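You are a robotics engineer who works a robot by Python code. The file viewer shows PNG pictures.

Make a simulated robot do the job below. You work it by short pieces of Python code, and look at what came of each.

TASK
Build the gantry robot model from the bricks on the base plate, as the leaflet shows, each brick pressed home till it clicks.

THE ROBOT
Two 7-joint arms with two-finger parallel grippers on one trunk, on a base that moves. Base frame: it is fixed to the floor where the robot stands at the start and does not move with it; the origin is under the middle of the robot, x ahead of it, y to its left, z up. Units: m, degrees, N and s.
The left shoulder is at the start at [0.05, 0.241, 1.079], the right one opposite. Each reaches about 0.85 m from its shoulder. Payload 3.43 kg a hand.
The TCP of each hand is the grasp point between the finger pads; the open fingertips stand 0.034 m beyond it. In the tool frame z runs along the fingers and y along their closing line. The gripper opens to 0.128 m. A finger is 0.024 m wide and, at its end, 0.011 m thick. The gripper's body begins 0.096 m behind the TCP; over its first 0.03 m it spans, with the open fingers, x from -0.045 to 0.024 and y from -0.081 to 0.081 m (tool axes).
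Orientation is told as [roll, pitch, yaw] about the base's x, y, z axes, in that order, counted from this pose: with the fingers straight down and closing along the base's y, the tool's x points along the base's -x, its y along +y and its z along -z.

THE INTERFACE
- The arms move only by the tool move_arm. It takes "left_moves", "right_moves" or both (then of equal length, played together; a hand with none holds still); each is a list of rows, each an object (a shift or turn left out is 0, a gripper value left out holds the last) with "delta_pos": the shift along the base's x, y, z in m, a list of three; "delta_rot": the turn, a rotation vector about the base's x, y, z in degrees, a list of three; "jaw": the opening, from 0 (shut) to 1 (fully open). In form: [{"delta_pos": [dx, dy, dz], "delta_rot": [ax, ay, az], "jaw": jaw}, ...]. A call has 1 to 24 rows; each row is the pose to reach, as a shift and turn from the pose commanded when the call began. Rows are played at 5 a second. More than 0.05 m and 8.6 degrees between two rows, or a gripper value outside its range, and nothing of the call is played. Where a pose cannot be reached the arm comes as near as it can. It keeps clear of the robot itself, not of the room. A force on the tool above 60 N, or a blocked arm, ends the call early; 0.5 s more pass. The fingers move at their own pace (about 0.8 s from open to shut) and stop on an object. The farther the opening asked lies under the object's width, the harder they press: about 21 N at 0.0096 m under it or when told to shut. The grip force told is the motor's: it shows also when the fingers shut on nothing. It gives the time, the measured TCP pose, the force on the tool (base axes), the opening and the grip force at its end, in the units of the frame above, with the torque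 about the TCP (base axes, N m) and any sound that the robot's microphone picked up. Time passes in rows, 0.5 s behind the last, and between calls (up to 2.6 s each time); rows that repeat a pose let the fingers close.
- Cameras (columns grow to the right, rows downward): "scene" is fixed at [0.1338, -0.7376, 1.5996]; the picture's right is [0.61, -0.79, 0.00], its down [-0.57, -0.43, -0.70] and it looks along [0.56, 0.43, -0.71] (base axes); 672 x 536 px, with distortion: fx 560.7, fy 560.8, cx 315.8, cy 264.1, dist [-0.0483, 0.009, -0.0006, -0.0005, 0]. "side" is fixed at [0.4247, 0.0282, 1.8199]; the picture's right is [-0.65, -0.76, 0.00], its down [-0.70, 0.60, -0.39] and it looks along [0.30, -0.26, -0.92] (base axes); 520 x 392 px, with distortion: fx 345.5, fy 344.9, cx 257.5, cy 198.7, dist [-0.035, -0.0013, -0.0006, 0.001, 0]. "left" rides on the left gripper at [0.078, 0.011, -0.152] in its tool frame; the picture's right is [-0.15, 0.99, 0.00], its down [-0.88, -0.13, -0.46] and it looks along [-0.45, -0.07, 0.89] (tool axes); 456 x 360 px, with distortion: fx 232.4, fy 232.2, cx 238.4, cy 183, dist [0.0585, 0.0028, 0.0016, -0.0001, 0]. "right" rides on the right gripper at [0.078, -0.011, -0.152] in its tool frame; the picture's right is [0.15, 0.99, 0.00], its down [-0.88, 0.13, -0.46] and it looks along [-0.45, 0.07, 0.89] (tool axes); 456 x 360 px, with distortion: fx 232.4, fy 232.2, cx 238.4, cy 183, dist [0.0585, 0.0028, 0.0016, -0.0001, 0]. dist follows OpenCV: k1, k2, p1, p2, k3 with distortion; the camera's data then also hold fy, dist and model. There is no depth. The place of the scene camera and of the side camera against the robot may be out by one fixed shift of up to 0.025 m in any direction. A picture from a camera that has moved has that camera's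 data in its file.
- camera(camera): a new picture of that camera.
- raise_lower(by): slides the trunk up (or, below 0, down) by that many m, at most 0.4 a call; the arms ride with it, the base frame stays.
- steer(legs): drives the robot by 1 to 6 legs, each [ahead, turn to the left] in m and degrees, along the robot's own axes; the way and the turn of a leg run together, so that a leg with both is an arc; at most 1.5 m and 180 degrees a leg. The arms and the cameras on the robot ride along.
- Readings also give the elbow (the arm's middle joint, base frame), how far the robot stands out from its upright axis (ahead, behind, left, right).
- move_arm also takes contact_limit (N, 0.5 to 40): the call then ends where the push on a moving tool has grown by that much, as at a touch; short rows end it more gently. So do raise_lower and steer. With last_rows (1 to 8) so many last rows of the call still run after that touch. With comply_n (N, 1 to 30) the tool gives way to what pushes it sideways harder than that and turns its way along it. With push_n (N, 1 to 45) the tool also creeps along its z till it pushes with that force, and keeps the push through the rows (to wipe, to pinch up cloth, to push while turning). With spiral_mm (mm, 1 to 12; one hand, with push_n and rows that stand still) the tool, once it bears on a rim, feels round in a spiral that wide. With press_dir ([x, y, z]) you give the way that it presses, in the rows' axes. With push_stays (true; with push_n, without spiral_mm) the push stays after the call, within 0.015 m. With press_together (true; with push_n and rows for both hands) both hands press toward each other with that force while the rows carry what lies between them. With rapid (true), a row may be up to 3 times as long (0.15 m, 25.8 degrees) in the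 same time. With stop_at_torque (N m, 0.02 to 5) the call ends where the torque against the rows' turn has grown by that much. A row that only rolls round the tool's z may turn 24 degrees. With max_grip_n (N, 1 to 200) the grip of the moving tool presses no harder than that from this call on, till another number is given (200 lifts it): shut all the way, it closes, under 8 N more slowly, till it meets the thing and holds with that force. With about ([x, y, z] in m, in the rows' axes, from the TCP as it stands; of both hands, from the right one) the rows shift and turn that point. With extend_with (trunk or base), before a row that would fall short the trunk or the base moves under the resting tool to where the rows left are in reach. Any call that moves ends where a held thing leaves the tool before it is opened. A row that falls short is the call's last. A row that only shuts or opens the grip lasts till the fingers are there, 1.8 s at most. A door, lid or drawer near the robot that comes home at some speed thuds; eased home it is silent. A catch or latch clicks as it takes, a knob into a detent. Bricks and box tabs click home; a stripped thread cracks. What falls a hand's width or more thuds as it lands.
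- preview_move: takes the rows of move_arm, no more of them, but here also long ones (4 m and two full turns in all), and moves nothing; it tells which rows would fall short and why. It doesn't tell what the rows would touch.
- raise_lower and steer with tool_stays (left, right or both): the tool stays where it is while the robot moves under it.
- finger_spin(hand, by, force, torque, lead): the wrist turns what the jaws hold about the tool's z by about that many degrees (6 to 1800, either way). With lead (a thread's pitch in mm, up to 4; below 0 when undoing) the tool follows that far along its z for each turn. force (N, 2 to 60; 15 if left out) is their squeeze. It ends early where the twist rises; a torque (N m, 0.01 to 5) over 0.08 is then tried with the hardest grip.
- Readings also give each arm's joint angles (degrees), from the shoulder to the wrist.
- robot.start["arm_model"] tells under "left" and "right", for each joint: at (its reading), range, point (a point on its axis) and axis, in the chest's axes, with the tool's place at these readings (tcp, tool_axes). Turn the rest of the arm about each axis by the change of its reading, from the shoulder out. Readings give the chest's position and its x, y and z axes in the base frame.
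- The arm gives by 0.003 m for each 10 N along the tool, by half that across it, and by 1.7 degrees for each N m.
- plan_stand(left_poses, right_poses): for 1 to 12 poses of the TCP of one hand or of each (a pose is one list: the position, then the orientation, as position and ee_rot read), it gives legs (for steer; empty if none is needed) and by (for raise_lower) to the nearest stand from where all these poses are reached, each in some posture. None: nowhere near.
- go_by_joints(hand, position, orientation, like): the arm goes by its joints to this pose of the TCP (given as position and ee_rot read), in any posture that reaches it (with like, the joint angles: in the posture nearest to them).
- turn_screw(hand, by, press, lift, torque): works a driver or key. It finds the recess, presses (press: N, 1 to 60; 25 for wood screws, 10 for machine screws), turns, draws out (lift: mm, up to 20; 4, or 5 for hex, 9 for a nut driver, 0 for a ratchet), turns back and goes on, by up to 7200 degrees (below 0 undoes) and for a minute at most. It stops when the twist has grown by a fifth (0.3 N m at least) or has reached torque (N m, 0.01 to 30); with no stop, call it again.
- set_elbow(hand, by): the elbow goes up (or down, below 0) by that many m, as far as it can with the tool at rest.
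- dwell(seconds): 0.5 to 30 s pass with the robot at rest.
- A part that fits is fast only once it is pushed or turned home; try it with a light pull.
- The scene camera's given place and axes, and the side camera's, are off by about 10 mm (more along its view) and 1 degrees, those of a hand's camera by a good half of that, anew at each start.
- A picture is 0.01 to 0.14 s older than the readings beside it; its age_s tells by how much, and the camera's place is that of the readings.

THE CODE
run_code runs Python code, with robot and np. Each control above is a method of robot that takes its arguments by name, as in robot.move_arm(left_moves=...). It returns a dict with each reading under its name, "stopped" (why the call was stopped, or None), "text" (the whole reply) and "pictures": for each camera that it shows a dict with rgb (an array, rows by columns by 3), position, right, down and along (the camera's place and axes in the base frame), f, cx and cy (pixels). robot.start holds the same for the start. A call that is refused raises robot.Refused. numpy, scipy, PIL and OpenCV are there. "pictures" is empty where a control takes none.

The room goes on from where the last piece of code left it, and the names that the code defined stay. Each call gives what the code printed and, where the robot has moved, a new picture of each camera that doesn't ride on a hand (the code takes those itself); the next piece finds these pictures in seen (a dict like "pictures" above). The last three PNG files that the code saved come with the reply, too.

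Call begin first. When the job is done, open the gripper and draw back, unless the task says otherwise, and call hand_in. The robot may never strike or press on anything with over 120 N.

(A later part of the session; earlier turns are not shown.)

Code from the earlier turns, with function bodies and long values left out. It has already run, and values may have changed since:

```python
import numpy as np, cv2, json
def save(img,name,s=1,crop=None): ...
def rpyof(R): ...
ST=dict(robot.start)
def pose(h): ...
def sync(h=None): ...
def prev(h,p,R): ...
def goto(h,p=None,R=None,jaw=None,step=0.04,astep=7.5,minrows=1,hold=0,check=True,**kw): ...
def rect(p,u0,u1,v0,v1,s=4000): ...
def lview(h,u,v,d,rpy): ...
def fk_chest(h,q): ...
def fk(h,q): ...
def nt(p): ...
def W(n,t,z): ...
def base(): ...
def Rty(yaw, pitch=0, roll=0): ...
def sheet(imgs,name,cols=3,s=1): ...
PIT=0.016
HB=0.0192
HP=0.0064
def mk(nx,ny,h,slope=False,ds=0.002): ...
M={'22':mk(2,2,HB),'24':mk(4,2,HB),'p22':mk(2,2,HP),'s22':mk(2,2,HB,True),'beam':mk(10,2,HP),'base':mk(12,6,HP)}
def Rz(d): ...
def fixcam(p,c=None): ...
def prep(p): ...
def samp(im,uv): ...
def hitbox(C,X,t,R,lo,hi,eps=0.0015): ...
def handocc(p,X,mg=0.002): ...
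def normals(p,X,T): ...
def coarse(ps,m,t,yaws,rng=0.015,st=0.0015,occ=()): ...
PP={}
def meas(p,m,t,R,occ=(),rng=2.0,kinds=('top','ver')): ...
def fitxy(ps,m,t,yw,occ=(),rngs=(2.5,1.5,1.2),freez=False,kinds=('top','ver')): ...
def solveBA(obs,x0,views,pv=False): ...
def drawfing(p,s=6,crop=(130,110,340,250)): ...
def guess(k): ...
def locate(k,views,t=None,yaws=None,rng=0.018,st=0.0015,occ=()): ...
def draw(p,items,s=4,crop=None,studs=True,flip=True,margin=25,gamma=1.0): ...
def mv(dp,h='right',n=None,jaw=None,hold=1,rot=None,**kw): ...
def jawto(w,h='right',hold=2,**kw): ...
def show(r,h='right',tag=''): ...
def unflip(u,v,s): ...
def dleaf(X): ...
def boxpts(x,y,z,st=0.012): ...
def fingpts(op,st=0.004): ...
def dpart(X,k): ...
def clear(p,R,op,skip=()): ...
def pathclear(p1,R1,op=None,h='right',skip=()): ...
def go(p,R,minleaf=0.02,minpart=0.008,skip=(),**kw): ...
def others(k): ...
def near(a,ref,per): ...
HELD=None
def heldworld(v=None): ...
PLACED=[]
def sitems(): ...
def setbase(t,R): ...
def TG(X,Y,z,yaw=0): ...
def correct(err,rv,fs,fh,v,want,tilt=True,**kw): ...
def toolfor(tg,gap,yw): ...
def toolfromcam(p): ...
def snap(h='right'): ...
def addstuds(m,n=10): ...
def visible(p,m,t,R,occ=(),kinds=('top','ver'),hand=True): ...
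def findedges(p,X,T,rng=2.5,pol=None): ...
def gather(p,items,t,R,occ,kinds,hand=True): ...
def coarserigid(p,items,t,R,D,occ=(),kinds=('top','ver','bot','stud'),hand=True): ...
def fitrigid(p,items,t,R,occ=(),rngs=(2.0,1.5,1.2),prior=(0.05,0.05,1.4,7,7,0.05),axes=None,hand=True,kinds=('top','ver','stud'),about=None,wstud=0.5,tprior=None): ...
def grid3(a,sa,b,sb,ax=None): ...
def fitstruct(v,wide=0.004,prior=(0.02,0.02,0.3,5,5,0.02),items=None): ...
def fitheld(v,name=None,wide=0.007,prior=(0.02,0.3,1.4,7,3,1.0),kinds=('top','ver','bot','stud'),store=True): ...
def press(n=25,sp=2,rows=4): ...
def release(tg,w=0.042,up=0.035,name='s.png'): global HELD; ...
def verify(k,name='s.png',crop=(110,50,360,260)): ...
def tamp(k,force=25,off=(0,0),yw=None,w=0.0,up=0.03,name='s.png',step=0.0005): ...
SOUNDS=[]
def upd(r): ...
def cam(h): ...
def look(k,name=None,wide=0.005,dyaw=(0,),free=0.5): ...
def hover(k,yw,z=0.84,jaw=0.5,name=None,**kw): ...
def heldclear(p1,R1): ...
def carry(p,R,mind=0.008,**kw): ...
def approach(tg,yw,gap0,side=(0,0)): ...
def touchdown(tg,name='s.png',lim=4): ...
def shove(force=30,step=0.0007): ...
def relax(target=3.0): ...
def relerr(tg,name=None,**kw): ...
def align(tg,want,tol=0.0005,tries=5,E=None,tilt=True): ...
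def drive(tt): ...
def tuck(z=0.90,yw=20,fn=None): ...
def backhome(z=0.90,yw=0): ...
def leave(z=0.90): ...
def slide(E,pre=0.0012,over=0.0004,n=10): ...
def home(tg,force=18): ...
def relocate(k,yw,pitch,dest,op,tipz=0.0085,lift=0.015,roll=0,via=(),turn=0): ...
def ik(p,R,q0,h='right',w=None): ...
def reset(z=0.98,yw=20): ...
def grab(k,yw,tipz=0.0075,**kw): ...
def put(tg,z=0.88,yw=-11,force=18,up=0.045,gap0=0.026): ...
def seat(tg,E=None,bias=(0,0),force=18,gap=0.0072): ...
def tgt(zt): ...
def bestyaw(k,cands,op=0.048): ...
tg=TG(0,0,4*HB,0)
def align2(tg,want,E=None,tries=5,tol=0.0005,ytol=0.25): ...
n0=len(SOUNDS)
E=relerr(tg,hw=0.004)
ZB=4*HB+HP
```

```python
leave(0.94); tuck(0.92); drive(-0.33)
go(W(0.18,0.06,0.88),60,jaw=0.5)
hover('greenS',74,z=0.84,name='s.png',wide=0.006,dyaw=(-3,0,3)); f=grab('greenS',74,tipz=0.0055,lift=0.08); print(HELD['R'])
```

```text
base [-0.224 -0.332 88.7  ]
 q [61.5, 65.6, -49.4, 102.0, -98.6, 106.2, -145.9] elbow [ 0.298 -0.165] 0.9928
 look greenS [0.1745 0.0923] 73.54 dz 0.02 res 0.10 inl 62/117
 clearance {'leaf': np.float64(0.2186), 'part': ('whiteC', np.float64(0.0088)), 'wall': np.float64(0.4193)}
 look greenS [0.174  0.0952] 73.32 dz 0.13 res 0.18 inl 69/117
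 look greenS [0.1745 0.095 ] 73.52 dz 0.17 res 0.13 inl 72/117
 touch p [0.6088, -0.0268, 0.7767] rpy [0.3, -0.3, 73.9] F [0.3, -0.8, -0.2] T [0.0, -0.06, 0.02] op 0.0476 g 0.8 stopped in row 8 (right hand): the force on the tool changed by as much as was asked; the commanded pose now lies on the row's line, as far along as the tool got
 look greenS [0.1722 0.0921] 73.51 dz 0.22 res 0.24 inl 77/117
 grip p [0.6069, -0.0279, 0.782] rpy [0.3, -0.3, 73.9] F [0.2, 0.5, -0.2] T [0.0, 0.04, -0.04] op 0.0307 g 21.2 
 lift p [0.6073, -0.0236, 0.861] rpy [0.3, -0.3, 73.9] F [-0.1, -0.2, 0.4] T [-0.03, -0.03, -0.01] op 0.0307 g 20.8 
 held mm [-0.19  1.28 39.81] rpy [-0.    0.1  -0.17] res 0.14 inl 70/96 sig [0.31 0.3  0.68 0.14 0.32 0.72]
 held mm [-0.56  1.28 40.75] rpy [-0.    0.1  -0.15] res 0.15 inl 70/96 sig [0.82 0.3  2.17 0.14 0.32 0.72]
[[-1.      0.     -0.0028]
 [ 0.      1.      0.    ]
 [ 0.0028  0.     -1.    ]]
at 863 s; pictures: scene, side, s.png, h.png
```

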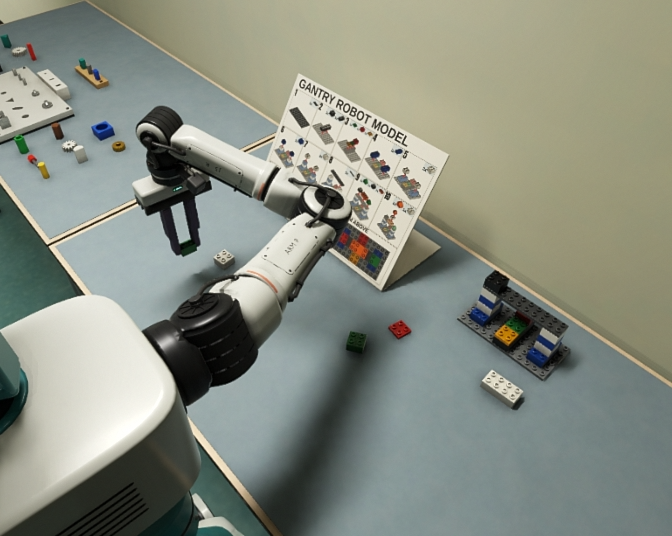

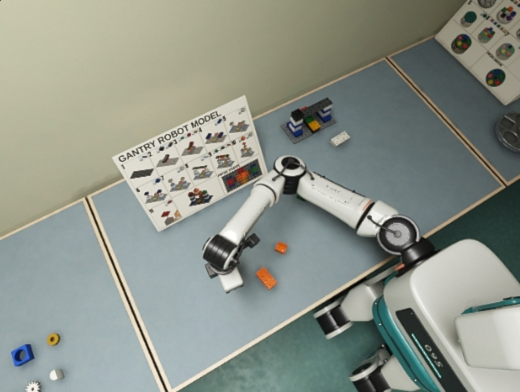

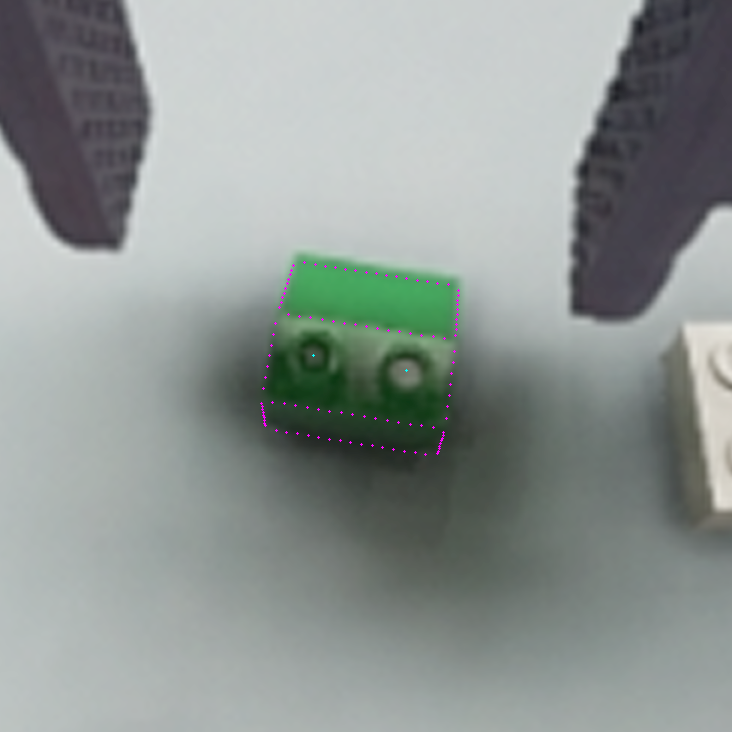

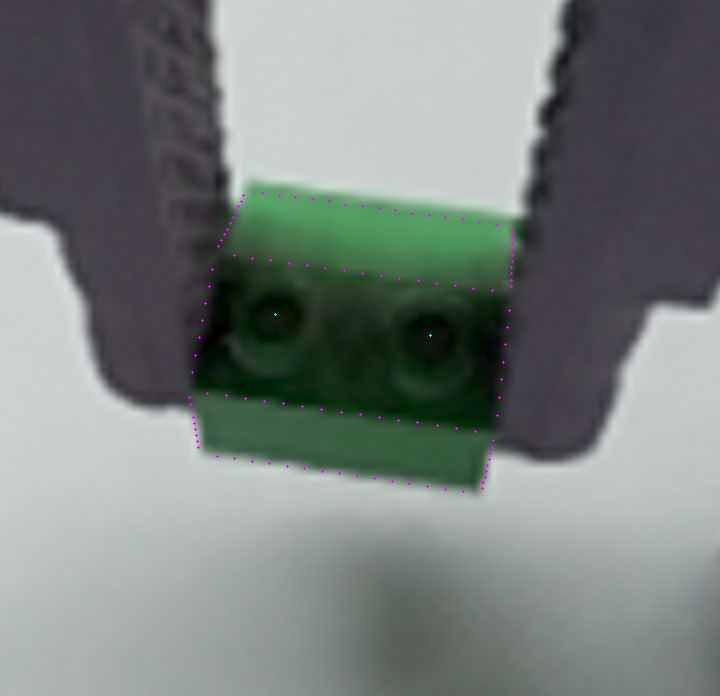

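```python
def mkslope(lip):
    m=mk(2,2,HB,True); a=m['half'][0]; X=m['X'].copy()
    top=(m['K']=='top')&(X[:,0]>1e-6); X[top,2]=HB+(lip-HB)*X[top,0]/a; m['X']=X
    sl=top&(abs(m['T'][:,0])>0.1); d=np.array([a,0,lip-HB]); m['T'][sl]=d/np.linalg.norm(d); addstuds(m); return m
M['s22']=mkslope(0.0060)
f=fitheld(fixcam(snap()),'h.png')
carry(W(0.2,0.02,0.92),40); reset(0.97)
backhome(0.95)
carry(W(0.42,-0.46,0.95),-60); carry(W(0.44,-0.50,0.95),-100)
tg=TG(4,0,ZB,0)
tw=PP['base'][0]+Rz(PP['base'][1])@tg[0]; n,t=nt(tw); carry(W(n-0.01,t,0.94),-100)
print(rpyof(toolfor(tg,0.026,-100)[1]))
E=approach(tg,-100,0.026); s=seat(tg,E); print(s)
```

```text
held mm [-0.15  1.25 39.59] rpy [-0.    0.07 -0.16] res 0.13 inl 84/96 sig [0.31 0.3  0.65 0.14 0.3  0.68]
 like [105.  66. -82.  98. -80. 111. -88.] 3.374303675333374e-05
t=866.8 stop=None 
 right: p=[0.5908, -0.026, 0.97] rpy=[-0.2, 0.0, 20.1] F=[-0.9, 0.4, 0.8] T=[-0.01, 0.05, -0.02] op=0.0307 g=21.0 q=[103.4, 65.8, -80.5, 98.3, -80.9, 110.8, -88.1] el=[0.6784, -0.2946, 1.0995]
 base [-0.225 -0.492 88.8  ]
[  0.      -0.1618 -99.7868]
 q [68.6, 126.6, -78.5, 61.8, -76.0, 90.6, -66.2]
 err [ 0.45 -0.72 24.05] rot [ 0.25  0.63 -0.13] | held [-0.1  1.3 39.6] 0.28 76/96 | struct [ 0.5526 -0.435 ] -99.7 dz 0.2 0.18 755/854
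 err [ 0.48  0.06 20.62] rot [-0.12  0.37 -0.09] | held [-0.2  1.2 39.6] 0.32 72/96 | struct [ 0.5528 -0.4364] -99.8 dz 0.3 0.18 735/848
 err [0.36 0.4  9.38] rot [-0.06 -0.23 -0.06] | held [ 0.   1.1 39.4] 0.19 74/96 | struct [ 0.5523 -0.4362] -99.8 dz 0.4 0.17 697/813
 err [-0.23 -0.3   7.16] rot [-0.08 -0.2  -0.04] | held [ 0.   1.1 39.4] 0.18 74/96 | struct [ 0.5526 -0.4357] -99.7 dz 1.1 0.18 699/806
 down p [0.8607, -0.6797, 0.8749] rpy [-0.2, -0.6, -99.8] F [0.4, -0.4, -0.4] T [-0.02, 0.04, 0.04] op 0.0306 g 21.4 stopped in row 8 (right hand): the force on the tool changed by as much as was asked; the commanded pose now lies on the row's line, as far along as the tool got
 err [-0.15 -0.01  4.53] rot [-0.06 -0.33 -0.05] | held [ 0.2  1.1 39.4] 0.19 76/96 | struct [ 0.5526 -0.4357] -99.8 dz 0.0 0.17 685/798
 not in yet
 slide p [0.8604, -0.6798, 0.8748] rpy [0.1, -0.5, -99.9] F [2.7, 1.3, 5.2] T [0.01, -0.1, 0.06] op 0.0306 g 20.9 
 err [-0.16 -0.05  4.54] rot [ 0.14 -0.23 -0.05] | held [ 0.2  1.1 39.3] 0.22 82/96 | struct [ 0.5532 -0.4352] -99.9 dz 1.1 0.17 687/792
 down p [0.8605, -0.6798, 0.8745] rpy [-0.1, -0.6, -100.0] F [1.3, 0.0, 2.3] T [0.01, -0.08, 0.01] op 0.0306 g 21.3 stopped in row 6 (right hand): the force on the tool changed by as much as was asked; the commanded pose now lies on the row's line, as far along as the tool got
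 err [-0.08 -0.02  4.21] rot [ 0.   -0.27  0.01] | held [ 0.1  1.1 39.4] 0.22 73/96 | struct [ 0.5527 -0.4362] -99.9 dz -0.5 0.16 685/797
   ###  892.4 heard: click
 shove p [0.8614, -0.6817, 0.872] rpy [-0.1, -0.5, -100.1] F [-0.2, 0.9, 4.8] T [0.04, -0.07, 0.0] op 0.0306 g 21.1 heard: click | stopped in row 18 (right hand): the force on the tool changed by as much as was asked; the commanded pose now lies on the row's line, as far along as the tool got
  relax [2.4, 0.1, 2.7] 0.872
 err [-0.16 -0.1   1.27] rot [ 0.08 -0.2  -0.12] | held [ 0.2  1.  39.3] 0.22 87/96 | struct [ 0.5517 -0.4362] -99.8 dz -0.2 0.17 684/782
['heard: click']
at 893 s; pictures: scene, side, h.png, s.png
```

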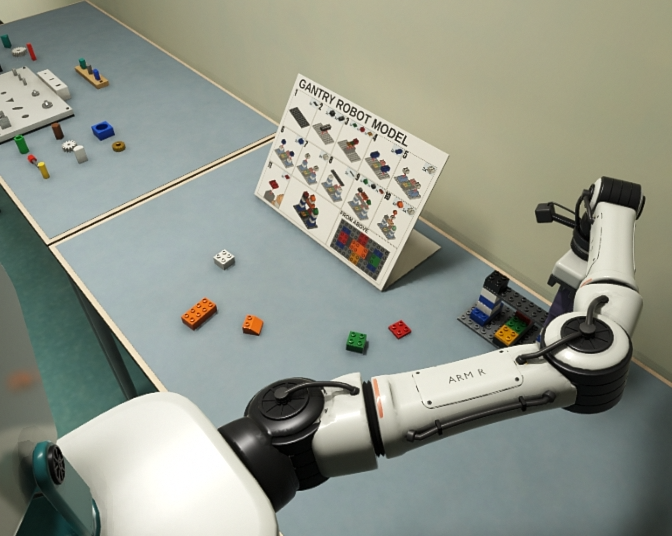

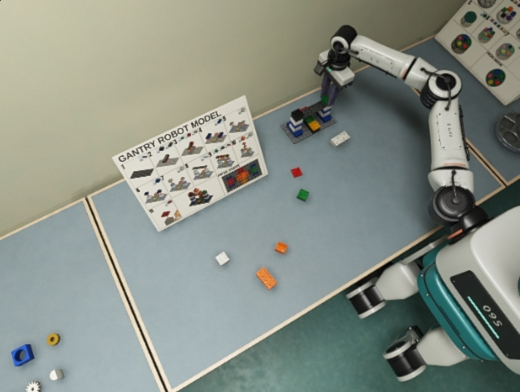

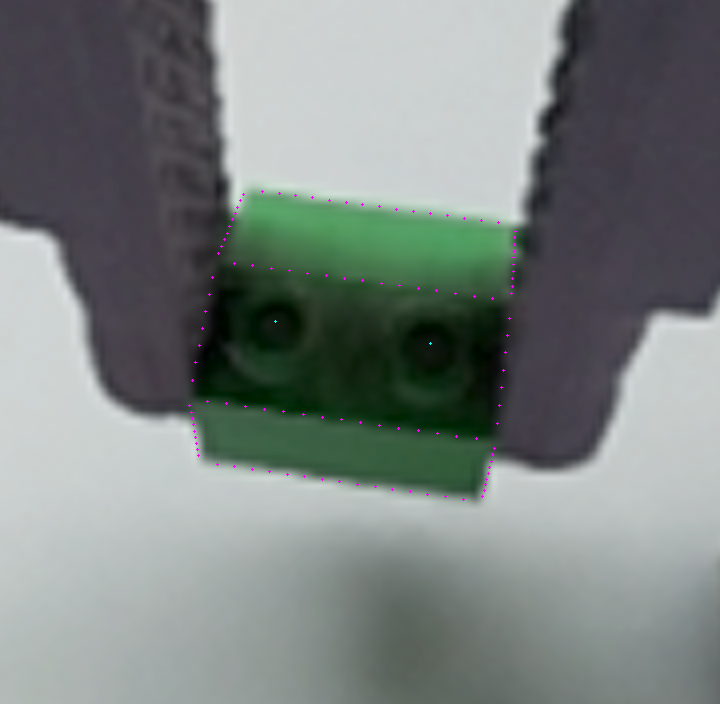

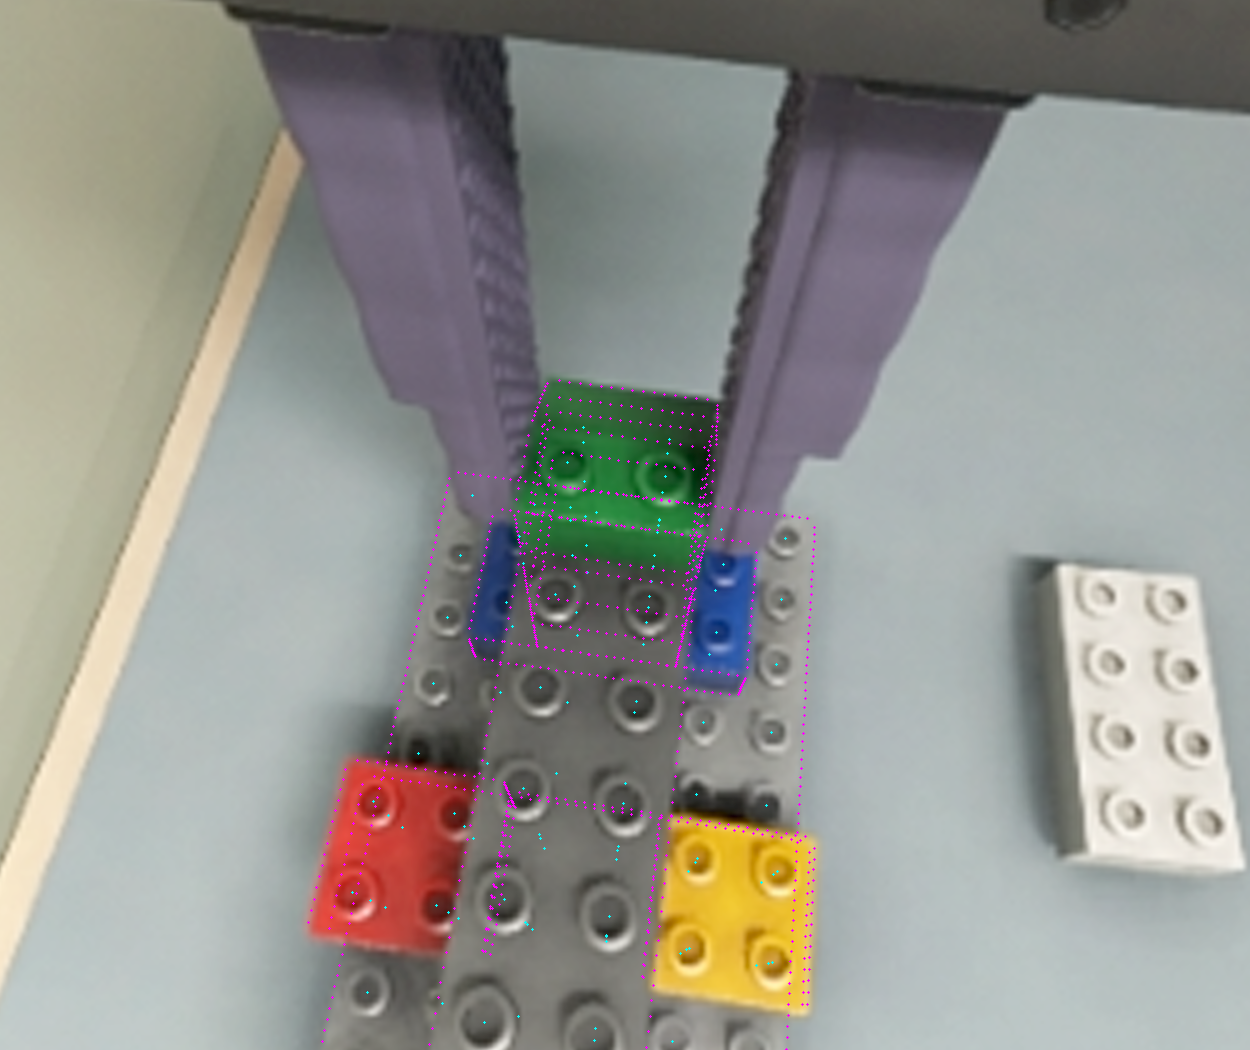

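```python
v=release(tg,w=0.042,up=0.045,name='a.png')
go(W(0.42,-0.46,0.95),-80,jaw=0.5); go(W(0.30,-0.28,0.92),-30); go(W(0.14,-0.03,0.87),0)
hover('orange24',0,z=0.84); f=grab('orange24',0,tipz=0.0075,lift=0.08)
carry(W(0.25,-0.20,0.93),-20); carry(W(0.36,-0.38,0.95),-60); carry(W(0.44,-0.436,0.95),-100); carry(W(0.54,-0.436,0.94),-100)
tg=TG(0,0,ZB,0)
E=approach(tg,-100,0.026); E=align2(tg,[0,0,0.0078],E,tries=3,tol=0.0006,ytol=0.4); E=touchdown(tg)
```

```text
open p [0.8607, -0.6809, 0.8711] rpy [-0.4, -0.7, -99.6] F [0.6, 0.1, -1.2] T [0.01, 0.01, 0.0] op 0.0415 g 0.1 
 up p [0.8602, -0.6793, 0.9172] rpy [-0.2, -0.7, -99.7] F [0.5, -0.1, 0.3] T [0.02, -0.01, 0.0] op 0.0415 g 0.0 
 struct [ 0.5526 -0.4354] yaw -99.49 dz 1.17 tilt -0.24 0.15 res 0.18 inl 893/1040 sig [0.12 0.16 0.48 0.12 0.09 0.08]
 seat greenS dx dy dz [0.03 0.   0.05] rot [-0.01 -0.02  0.17] res 0.21 inl 117/117
 q [72.4, 54.1, -61.1, 90.6, -100.3, 104.3, -69.4] elbow [ 0.258 -0.265] 1.0066
 look orange24 [ 0.1269 -0.0047] -0.84 dz 0.70 res 0.13 inl 184/190
 clearance {'leaf': np.float64(0.2856), 'part': ('orangeS', np.float64(0.0492)), 'wall': np.float64(0.4939)}
 look orange24 [ 0.1264 -0.0038] -0.8 dz 0.94 res 0.13 inl 187/190
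 look orange24 [ 0.1264 -0.0036] -0.85 dz 1.21 res 0.14 inl 190/190
 touch p [0.5401, -0.1133, 0.7756] rpy [-0.2, -0.2, -1.1] F [0.0, 0.3, 0.9] T [0.02, 0.0, 0.01] op 0.0476 g 0.0 stopped in row 7 (right hand): the force on the tool changed by as much as was asked; the commanded pose now lies on the row's line, as far along as the tool got
 look orange24 [ 0.1251 -0.0039] -0.88 dz 0.81 res 0.14 inl 179/180
 grip p [0.5397, -0.1143, 0.7846] rpy [-0.2, -0.2, -1.1] F [0.3, -0.6, 0.1] T [0.01, 0.03, 0.0] op 0.0306 g 20.6 
 lift p [0.5384, -0.1128, 0.8655] rpy [-0.3, -0.2, -1.1] F [0.8, -0.3, 0.8] T [0.01, 0.0, 0.0] op 0.0306 g 21.1 
 held mm [-0.28  1.18 41.82] rpy [-0.    0.03  0.28] res 0.13 inl 153/157 sig [0.26 0.19 0.57 0.14 0.31 0.39]
 held mm [-0.35  1.15 42.  ] rpy [-0.    0.03  0.21] res 0.14 inl 153/156 sig [0.36 0.19 0.97 0.14 0.31 0.38]
 q [63.2, 120.8, -72.5, 62.5, -75.6, 90.9, -59.1]
 err [-0.75  1.8  25.92] rot [0.24 0.13 0.15] | held [ 0.1  1.2 41.4] 0.13 151/156 | struct [ 0.552  -0.4364] -99.4 dz 1.5 0.17 601/706
 err [-0.05 -1.37 19.57] rot [0.29 0.17 0.19] | held [ 0.1  1.3 41.4] 0.15 149/157 | struct [ 0.551  -0.4344] -99.4 dz 0.2 0.18 594/696
 err [ 0.06 -1.33 20.45] rot [0.29 0.12 0.17] | held [ 0.   1.2 41.4] 0.15 148/156 | struct [ 0.5516 -0.4362] -99.4 dz 0.1 0.17 590/700
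 err [ 0.75 -0.56 20.34] rot [0.27 0.1  0.05] | held [-0.   1.3 41.5] 0.16 153/158 | struct [ 0.5527 -0.4356] -99.3 dz 0.1 0.17 577/706
 err [-1.2  -0.15  7.06] rot [ 0.24 -0.03  0.  ] | held [-0.1  1.3 41.5] 0.15 154/157 | struct [ 0.5522 -0.436 ] -99.4 dz 0.3 0.15 574/717
 err [0.4  0.   7.88] rot [ 0.32  0.07 -0.  ] | held [-0.1  1.3 41.5] 0.16 154/158 | struct [ 0.5538 -0.4355] -99.5 dz 1.6 0.17 588/699
 down p [0.8701, -0.6178, 0.8764] rpy [0.1, -0.2, -99.5] F [-0.1, 0.1, 0.6] T [-0.01, 0.02, -0.01] op 0.0306 g 20.2 stopped in row 11 (right hand): the force on the tool changed by as much as was asked; the commanded pose now lies on the row's line, as far along as the tool got
 err [ 1.11 -0.92  4.53] rot [0.31 0.05 0.04] | held [-0.1  1.3 41.5] 0.16 150/157 | struct [ 0.5521 -0.436 ] -99.4 dz 1.2 0.17 588/702
at 927 s; pictures: scene, side, a.png, h.png, s.png
```

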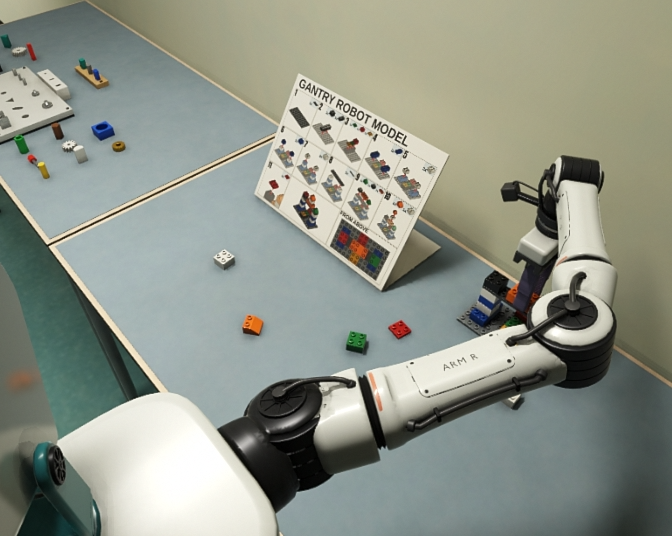

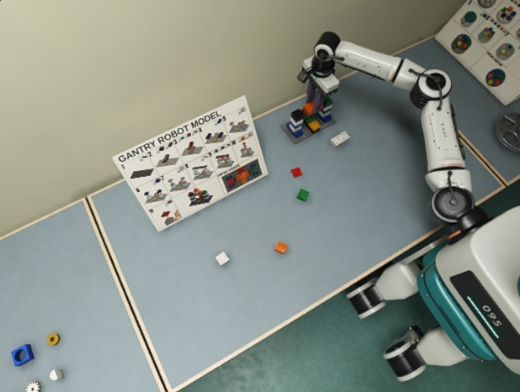

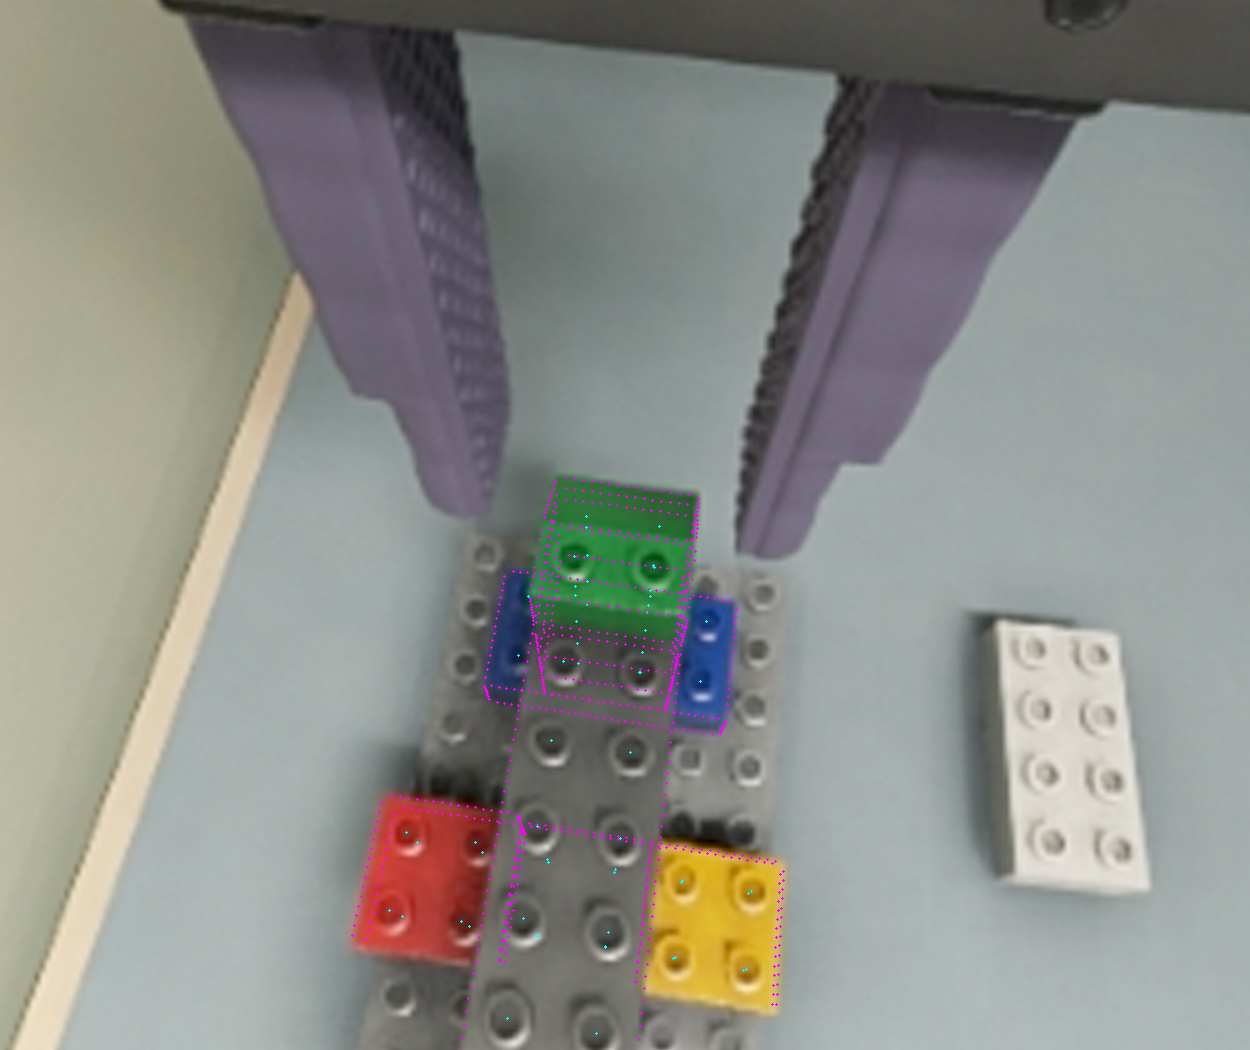

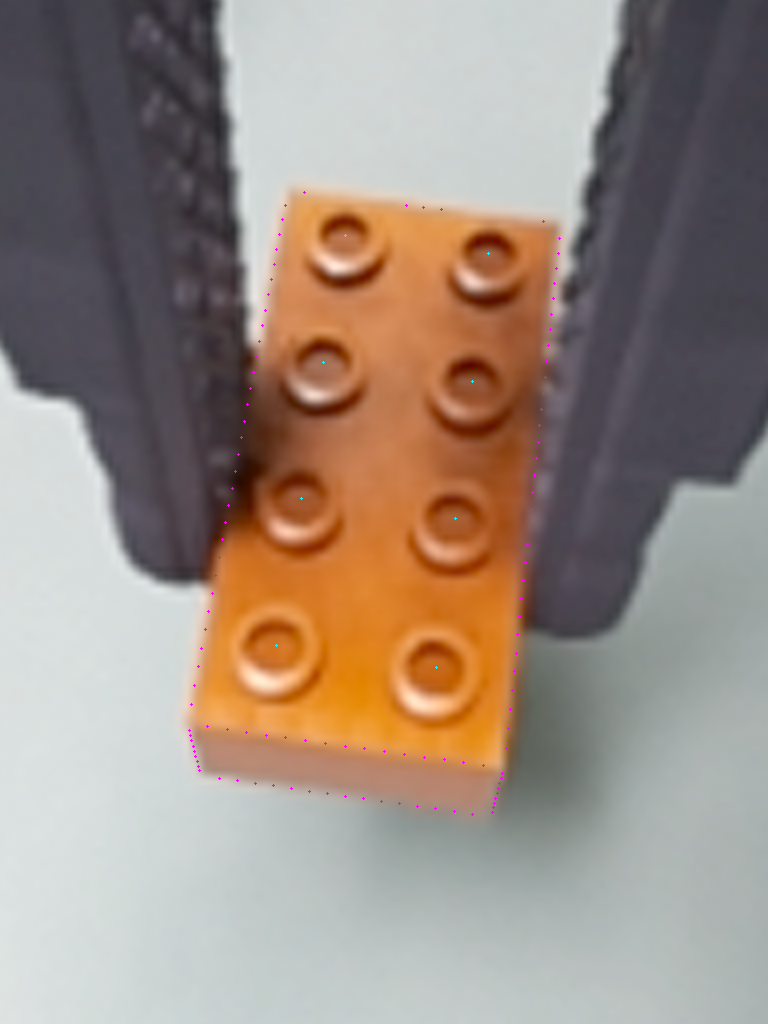

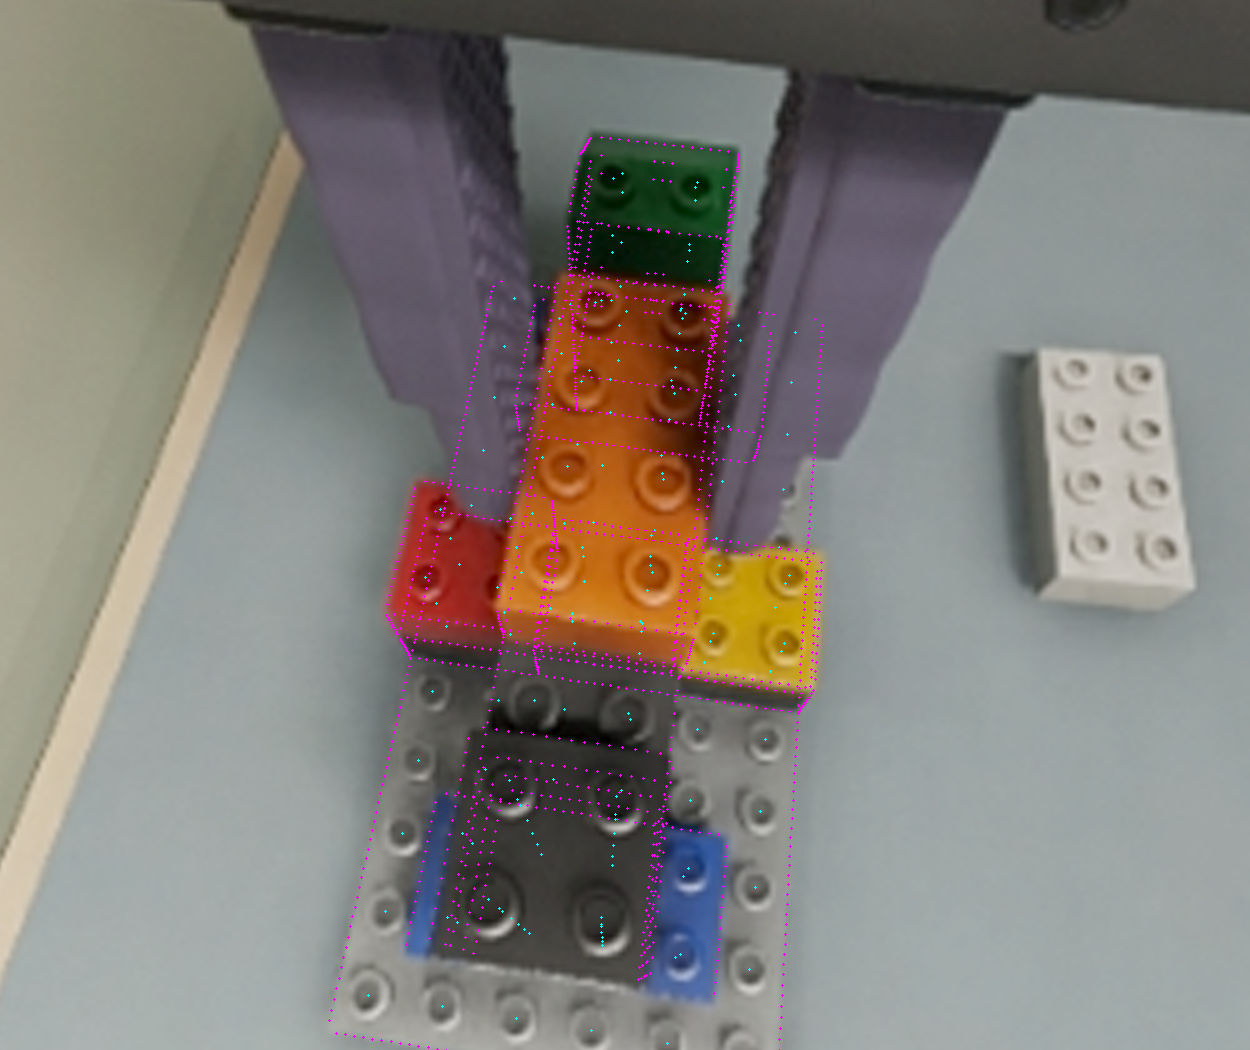

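```python
def finish(tg,E,force):
    z0=E[0][2]
    for i in range(5):
        e=np.linalg.norm(E[0][:2]); z=E[0][2]
        if (e<0.00045 and z<0.0046) or (e<0.0008 and (z<0.0028 or z<z0-0.0008)): break
        print(' not in yet'); slide(E); E=relerr(tg); E=touchdown(tg)
    else: print('NOT ENGAGED'); return None
    return home(tg,force)
s=finish(tg,E,27); print(s)
```

```text
not in yet
 slide p [0.8712, -0.6169, 0.8764] rpy [0.0, -0.3, -99.5] F [-1.4, -0.5, 2.4] T [-0.01, 0.08, 0.01] op 0.0306 g 20.6 
 err [-0.05  0.14  3.34] rot [ 0.19 -0.03 -0.01] | held [-0.1  1.3 41.6] 0.16 154/157 | struct [ 0.5518 -0.4358] -99.4 dz 0.5 0.18 574/700
 down p [0.8712, -0.6169, 0.8764] rpy [0.1, -0.3, -99.5] F [-0.8, -0.1, 2.0] T [0.0, 0.05, 0.0] op 0.0306 g 21.0 stopped in row 4 (right hand): the force on the tool changed by as much as was asked; the commanded pose now lies on the row's line, as far along as the tool got
 err [-0.04  0.15  3.27] rot [ 0.25 -0.02 -0.  ] | held [-0.1  1.3 41.6] 0.18 155/157 | struct [ 0.5519 -0.4358] -99.4 dz 0.6 0.17 582/701
   ###  936.4 heard: click
 shove p [0.87, -0.6172, 0.8714] rpy [0.4, 0.2, -99.7] F [-0.1, -1.6, 24.8] T [0.0, 0.07, 0.07] op 0.0307 g 21.3 heard: click
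  relax [-3.2, -1.1, 10.9] 0.8713
  relax [-3.4, -1.0, 6.7] 0.8698
  relax [-0.5, -1.5, 3.6] 0.8696
 err [ 0.41  0.31 -1.86] rot [ 0.32  0.31 -0.09] | held [-0.7  1.4 41.4] 0.20 144/159 | struct [ 0.5521 -0.4358] -99.5 dz 0.1 0.17 569/677
['heard: click']
at 938 s; pictures: scene, side, s.png
```

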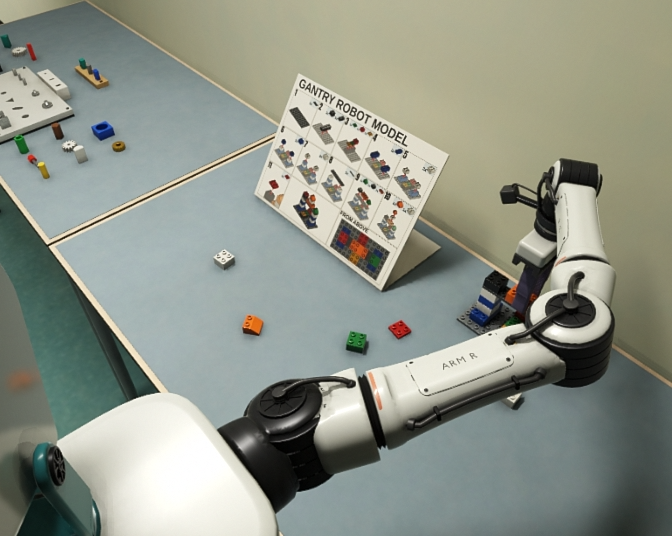

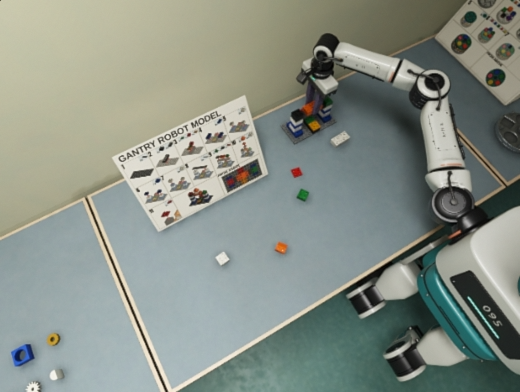

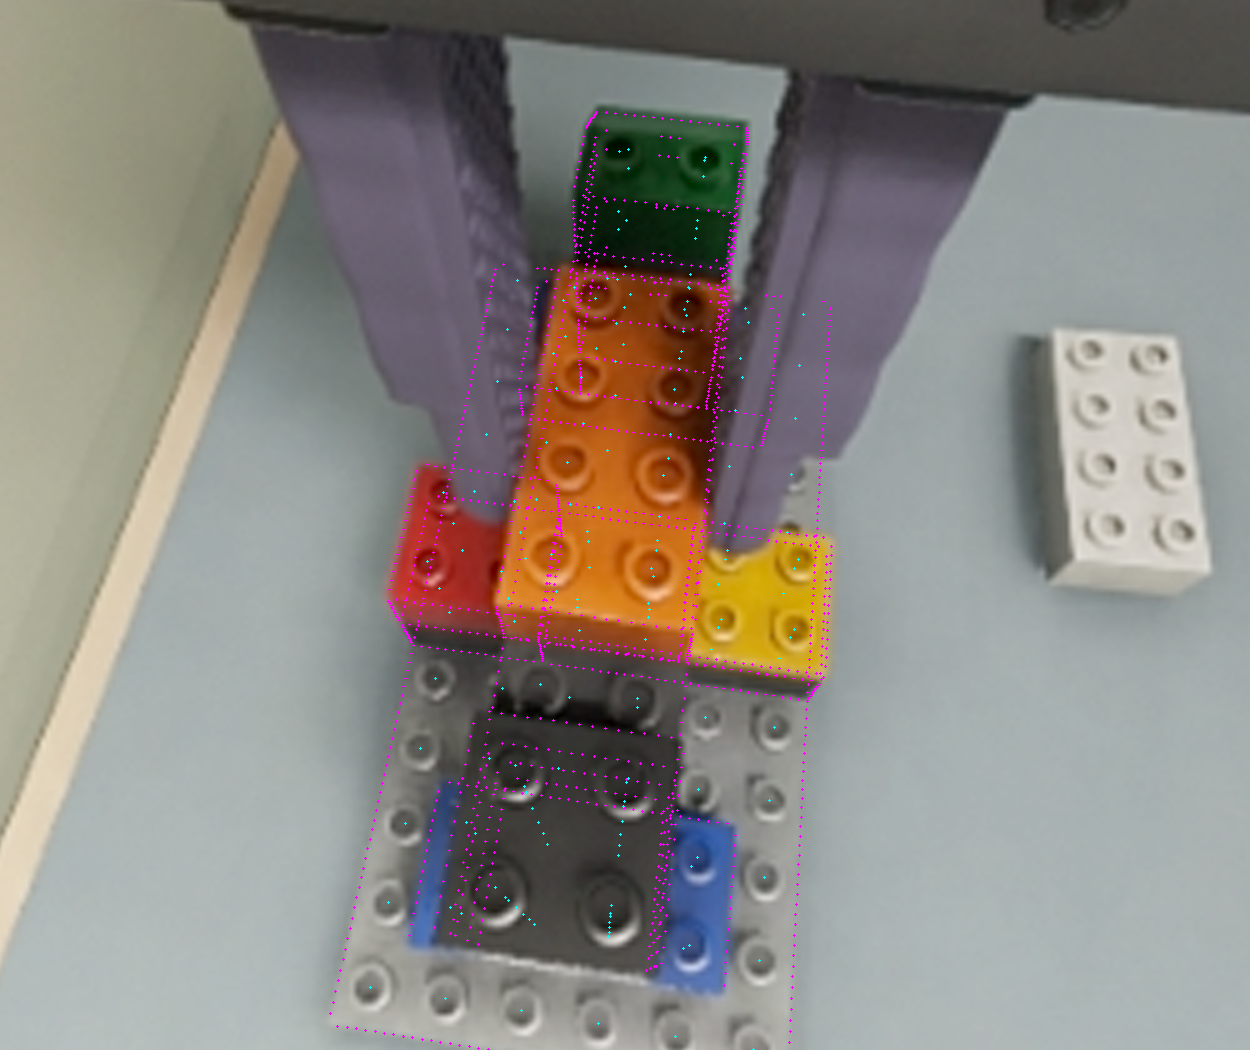

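```python
release(tg,w=0.042,up=0.045)
print(PLACED, HELD)
print(PP)
```

```text
open p [0.8731, -0.616, 0.8693] rpy [-0.3, -0.4, -99.7] F [-0.3, 0.2, 0.4] T [0.02, -0.04, 0.0] op 0.0415 g 0.0 
 up p [0.8719, -0.6168, 0.9131] rpy [-0.1, -0.3, -99.7] F [0.9, 0.9, 0.5] T [-0.03, 0.01, -0.03] op 0.0415 g 0.0 
 struct [ 0.552  -0.4354] yaw -99.44 dz 0.91 tilt -0.20 0.22 res 0.17 inl 906/1068 sig [0.15 0.12 0.38 0.1  0.09 0.09]
 seat orange24 dx dy dz [-0.02  0.02  0.08] rot [-0.   -0.02 -0.03] res 0.13 inl 186/190
[('blackB', array([0.    , 0.032 , 0.0064]), 0), ('black24', array([ 0.    , -0.016 ,  0.0064]), 90), ('red22', array([0.    , 0.032 , 0.0256]), 0), ('greenP', array([0.    , 0.    , 0.0256]), 0), ('yellowP', array([ 0.    , -0.032 ,  0.0256]), 0), ('blue24R', array([0.064 , 0.    , 0.0064]), 90), ('blue24L', array([-0.064 ,  0.    ,  0.0064]), 90), ('whiteE', array([0.064 , 0.    , 0.0256]), 0), ('whiteD', array([-0.064 ,  0.    ,  0.0256]), 0), ('blueB', array([0.064 , 0.    , 0.0448]), 0), ('blueA', array([-0.064 ,  0.    ,  0.0448]), 0), ('whiteA', array([0.064, 0.   , 0.064]), 0), ('whiteB', array([-0.064,  0.   ,  0.064]), 0), ('beam', array([0.    , 0.    , 0.0832]), 0), ('blackA', array([-0.064 ,  0.    ,  0.0896]), 0), ('greenS', array([0.064 , 0.    , 0.0896]), 0), ('orange24', array([0.    , 0.    , 0.0896]), 0)] None
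{'whiteC': (array([ 0.6756, -0.0484,  0.7409]), np.float64(84.9354226588569)), 'orangeS': (array([ 0.5822, -0.2156,  0.7409]), np.float64(296.0891229848755)), 'base': (array([ 0.8727, -0.6184,  0.7412]), np.float64(-99.44356427310743)), 'redP': (array([ 0.7535, -0.4427,  0.7412]), np.float64(69.4389214468883)), 'white24': (array([ 0.7416, -0.6535,  0.7412]), np.float64(83.3890721260588)), 'green22': (array([ 0.6699, -0.3951,  0.7412]), np.float64(21.6437404133006)), 'blackB': (array([ 0.9043, -0.6237,  0.7476]), np.float64(-99.44356427310743)), 'black24': (array([ 0.8569, -0.6158,  0.7476]), np.float64(-9.443564273107427)), 'red22': (array([ 0.9043, -0.6237,  0.7668]), np.float64(-99.44356427310743)), 'greenP': (array([ 0.8727, -0.6184,  0.7668]), np.float64(-99.44356427310743)), 'yellowP': (array([ 0.8412, -0.6132,  0.7668]), np.float64(-99.44356427310743)), 'blue24R': (array([ 0.8622, -0.6816,  0.7476]), np.float64(-9.443564273107427)), 'blue24L': (array([ 0.8832, -0.5553,  0.7476]), np.float64(-9.443564273107427)), 'whiteE': (array([ 0.8622, -0.6816,  0.7668]), np.float64(-99.44356427310743)), 'whiteD': (array([ 0.8832, -0.5553,  0.7668]), np.float64(-99.44356427310743)), 'blueB': (array([ 0.8622, -0.6816,  0.786 ]), np.float64(-99.44356427310743)), 'blueA': (array([ 0.8832, -0.5553,  0.786 ]), np.float64(-99.44356427310743)), 'whiteA': (array([ 0.8622, -0.6816,  0.8052]), np.float64(-99.44356427310743)), 'whiteB': (array([ 0.8832, -0.5553,  0.8052]), np.float64(-99.44356427310743)), 'beam': (array([ 0.8727, -0.6184,  0.8244]), np.float64(-99.44356427310743)), 'blackA': (array([ 0.8832, -0.5553,  0.8308]), np.float64(-99.44356427310743)), 'greenS': (array([ 0.8622, -0.6816,  0.8308]), np.float64(-99.44356427310743)), 'orange24': (array([ 0.8727, -0.6184,  0.8308]), np.float64(-99.44356427310743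))}
at 941 s; pictures: scene, side, s.png
```

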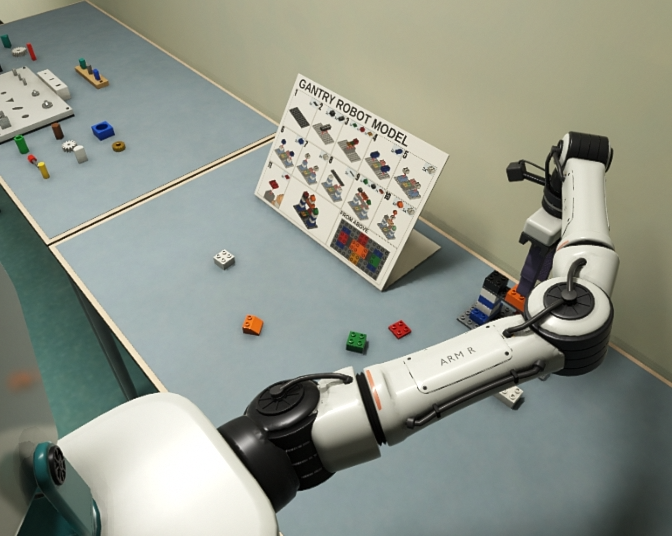

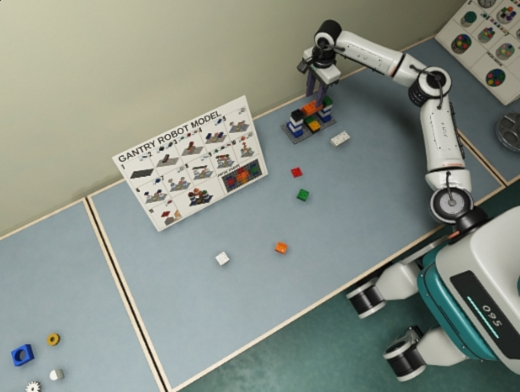

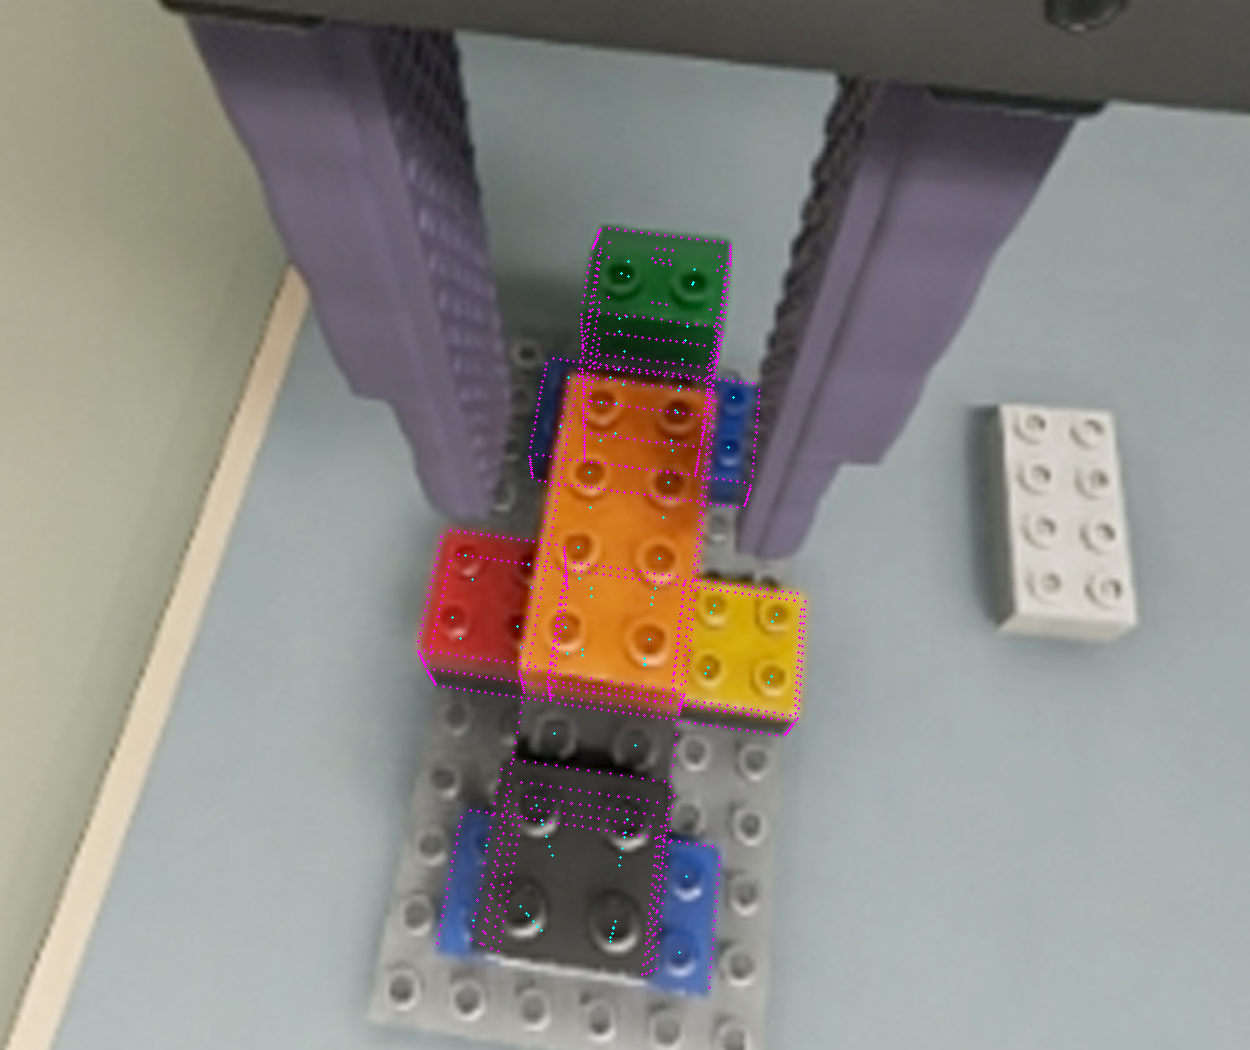

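```python
go(W(0.42,-0.46,0.93),-80,jaw=0.5); r=go(W(0.30,-0.28,0.92),-30); show(r)
print(ST['right_joint angles'], base())
tuck(0.92); print(ST['right_joint angles'])
drive(-0.33)
print(nt(PP['whiteC'][0]), PP['whiteC'][1])
```

```text
p [0.6555, -0.4167, 0.9234] rpy [-0.3, -0.1, -30.0] F [-0.5, -0.6, -0.4] T [0.02, 0.01, 0.0] op 0.0636 g 0.1 
[65.9, 119.9, -55.7, 118.6, -73.3, 95.9, -69.4] (np.float64(-0.2254978340271211), np.float64(-0.4916389079112127), 88.8)
[64.0, 97.2, -46.6, 116.2, -78.8, 104.1, -101.0]
 base [-0.226 -0.331 90.3  ]
[0.247  0.0849] 84.9354226588569
at 948 s; pictures: scene, side
```

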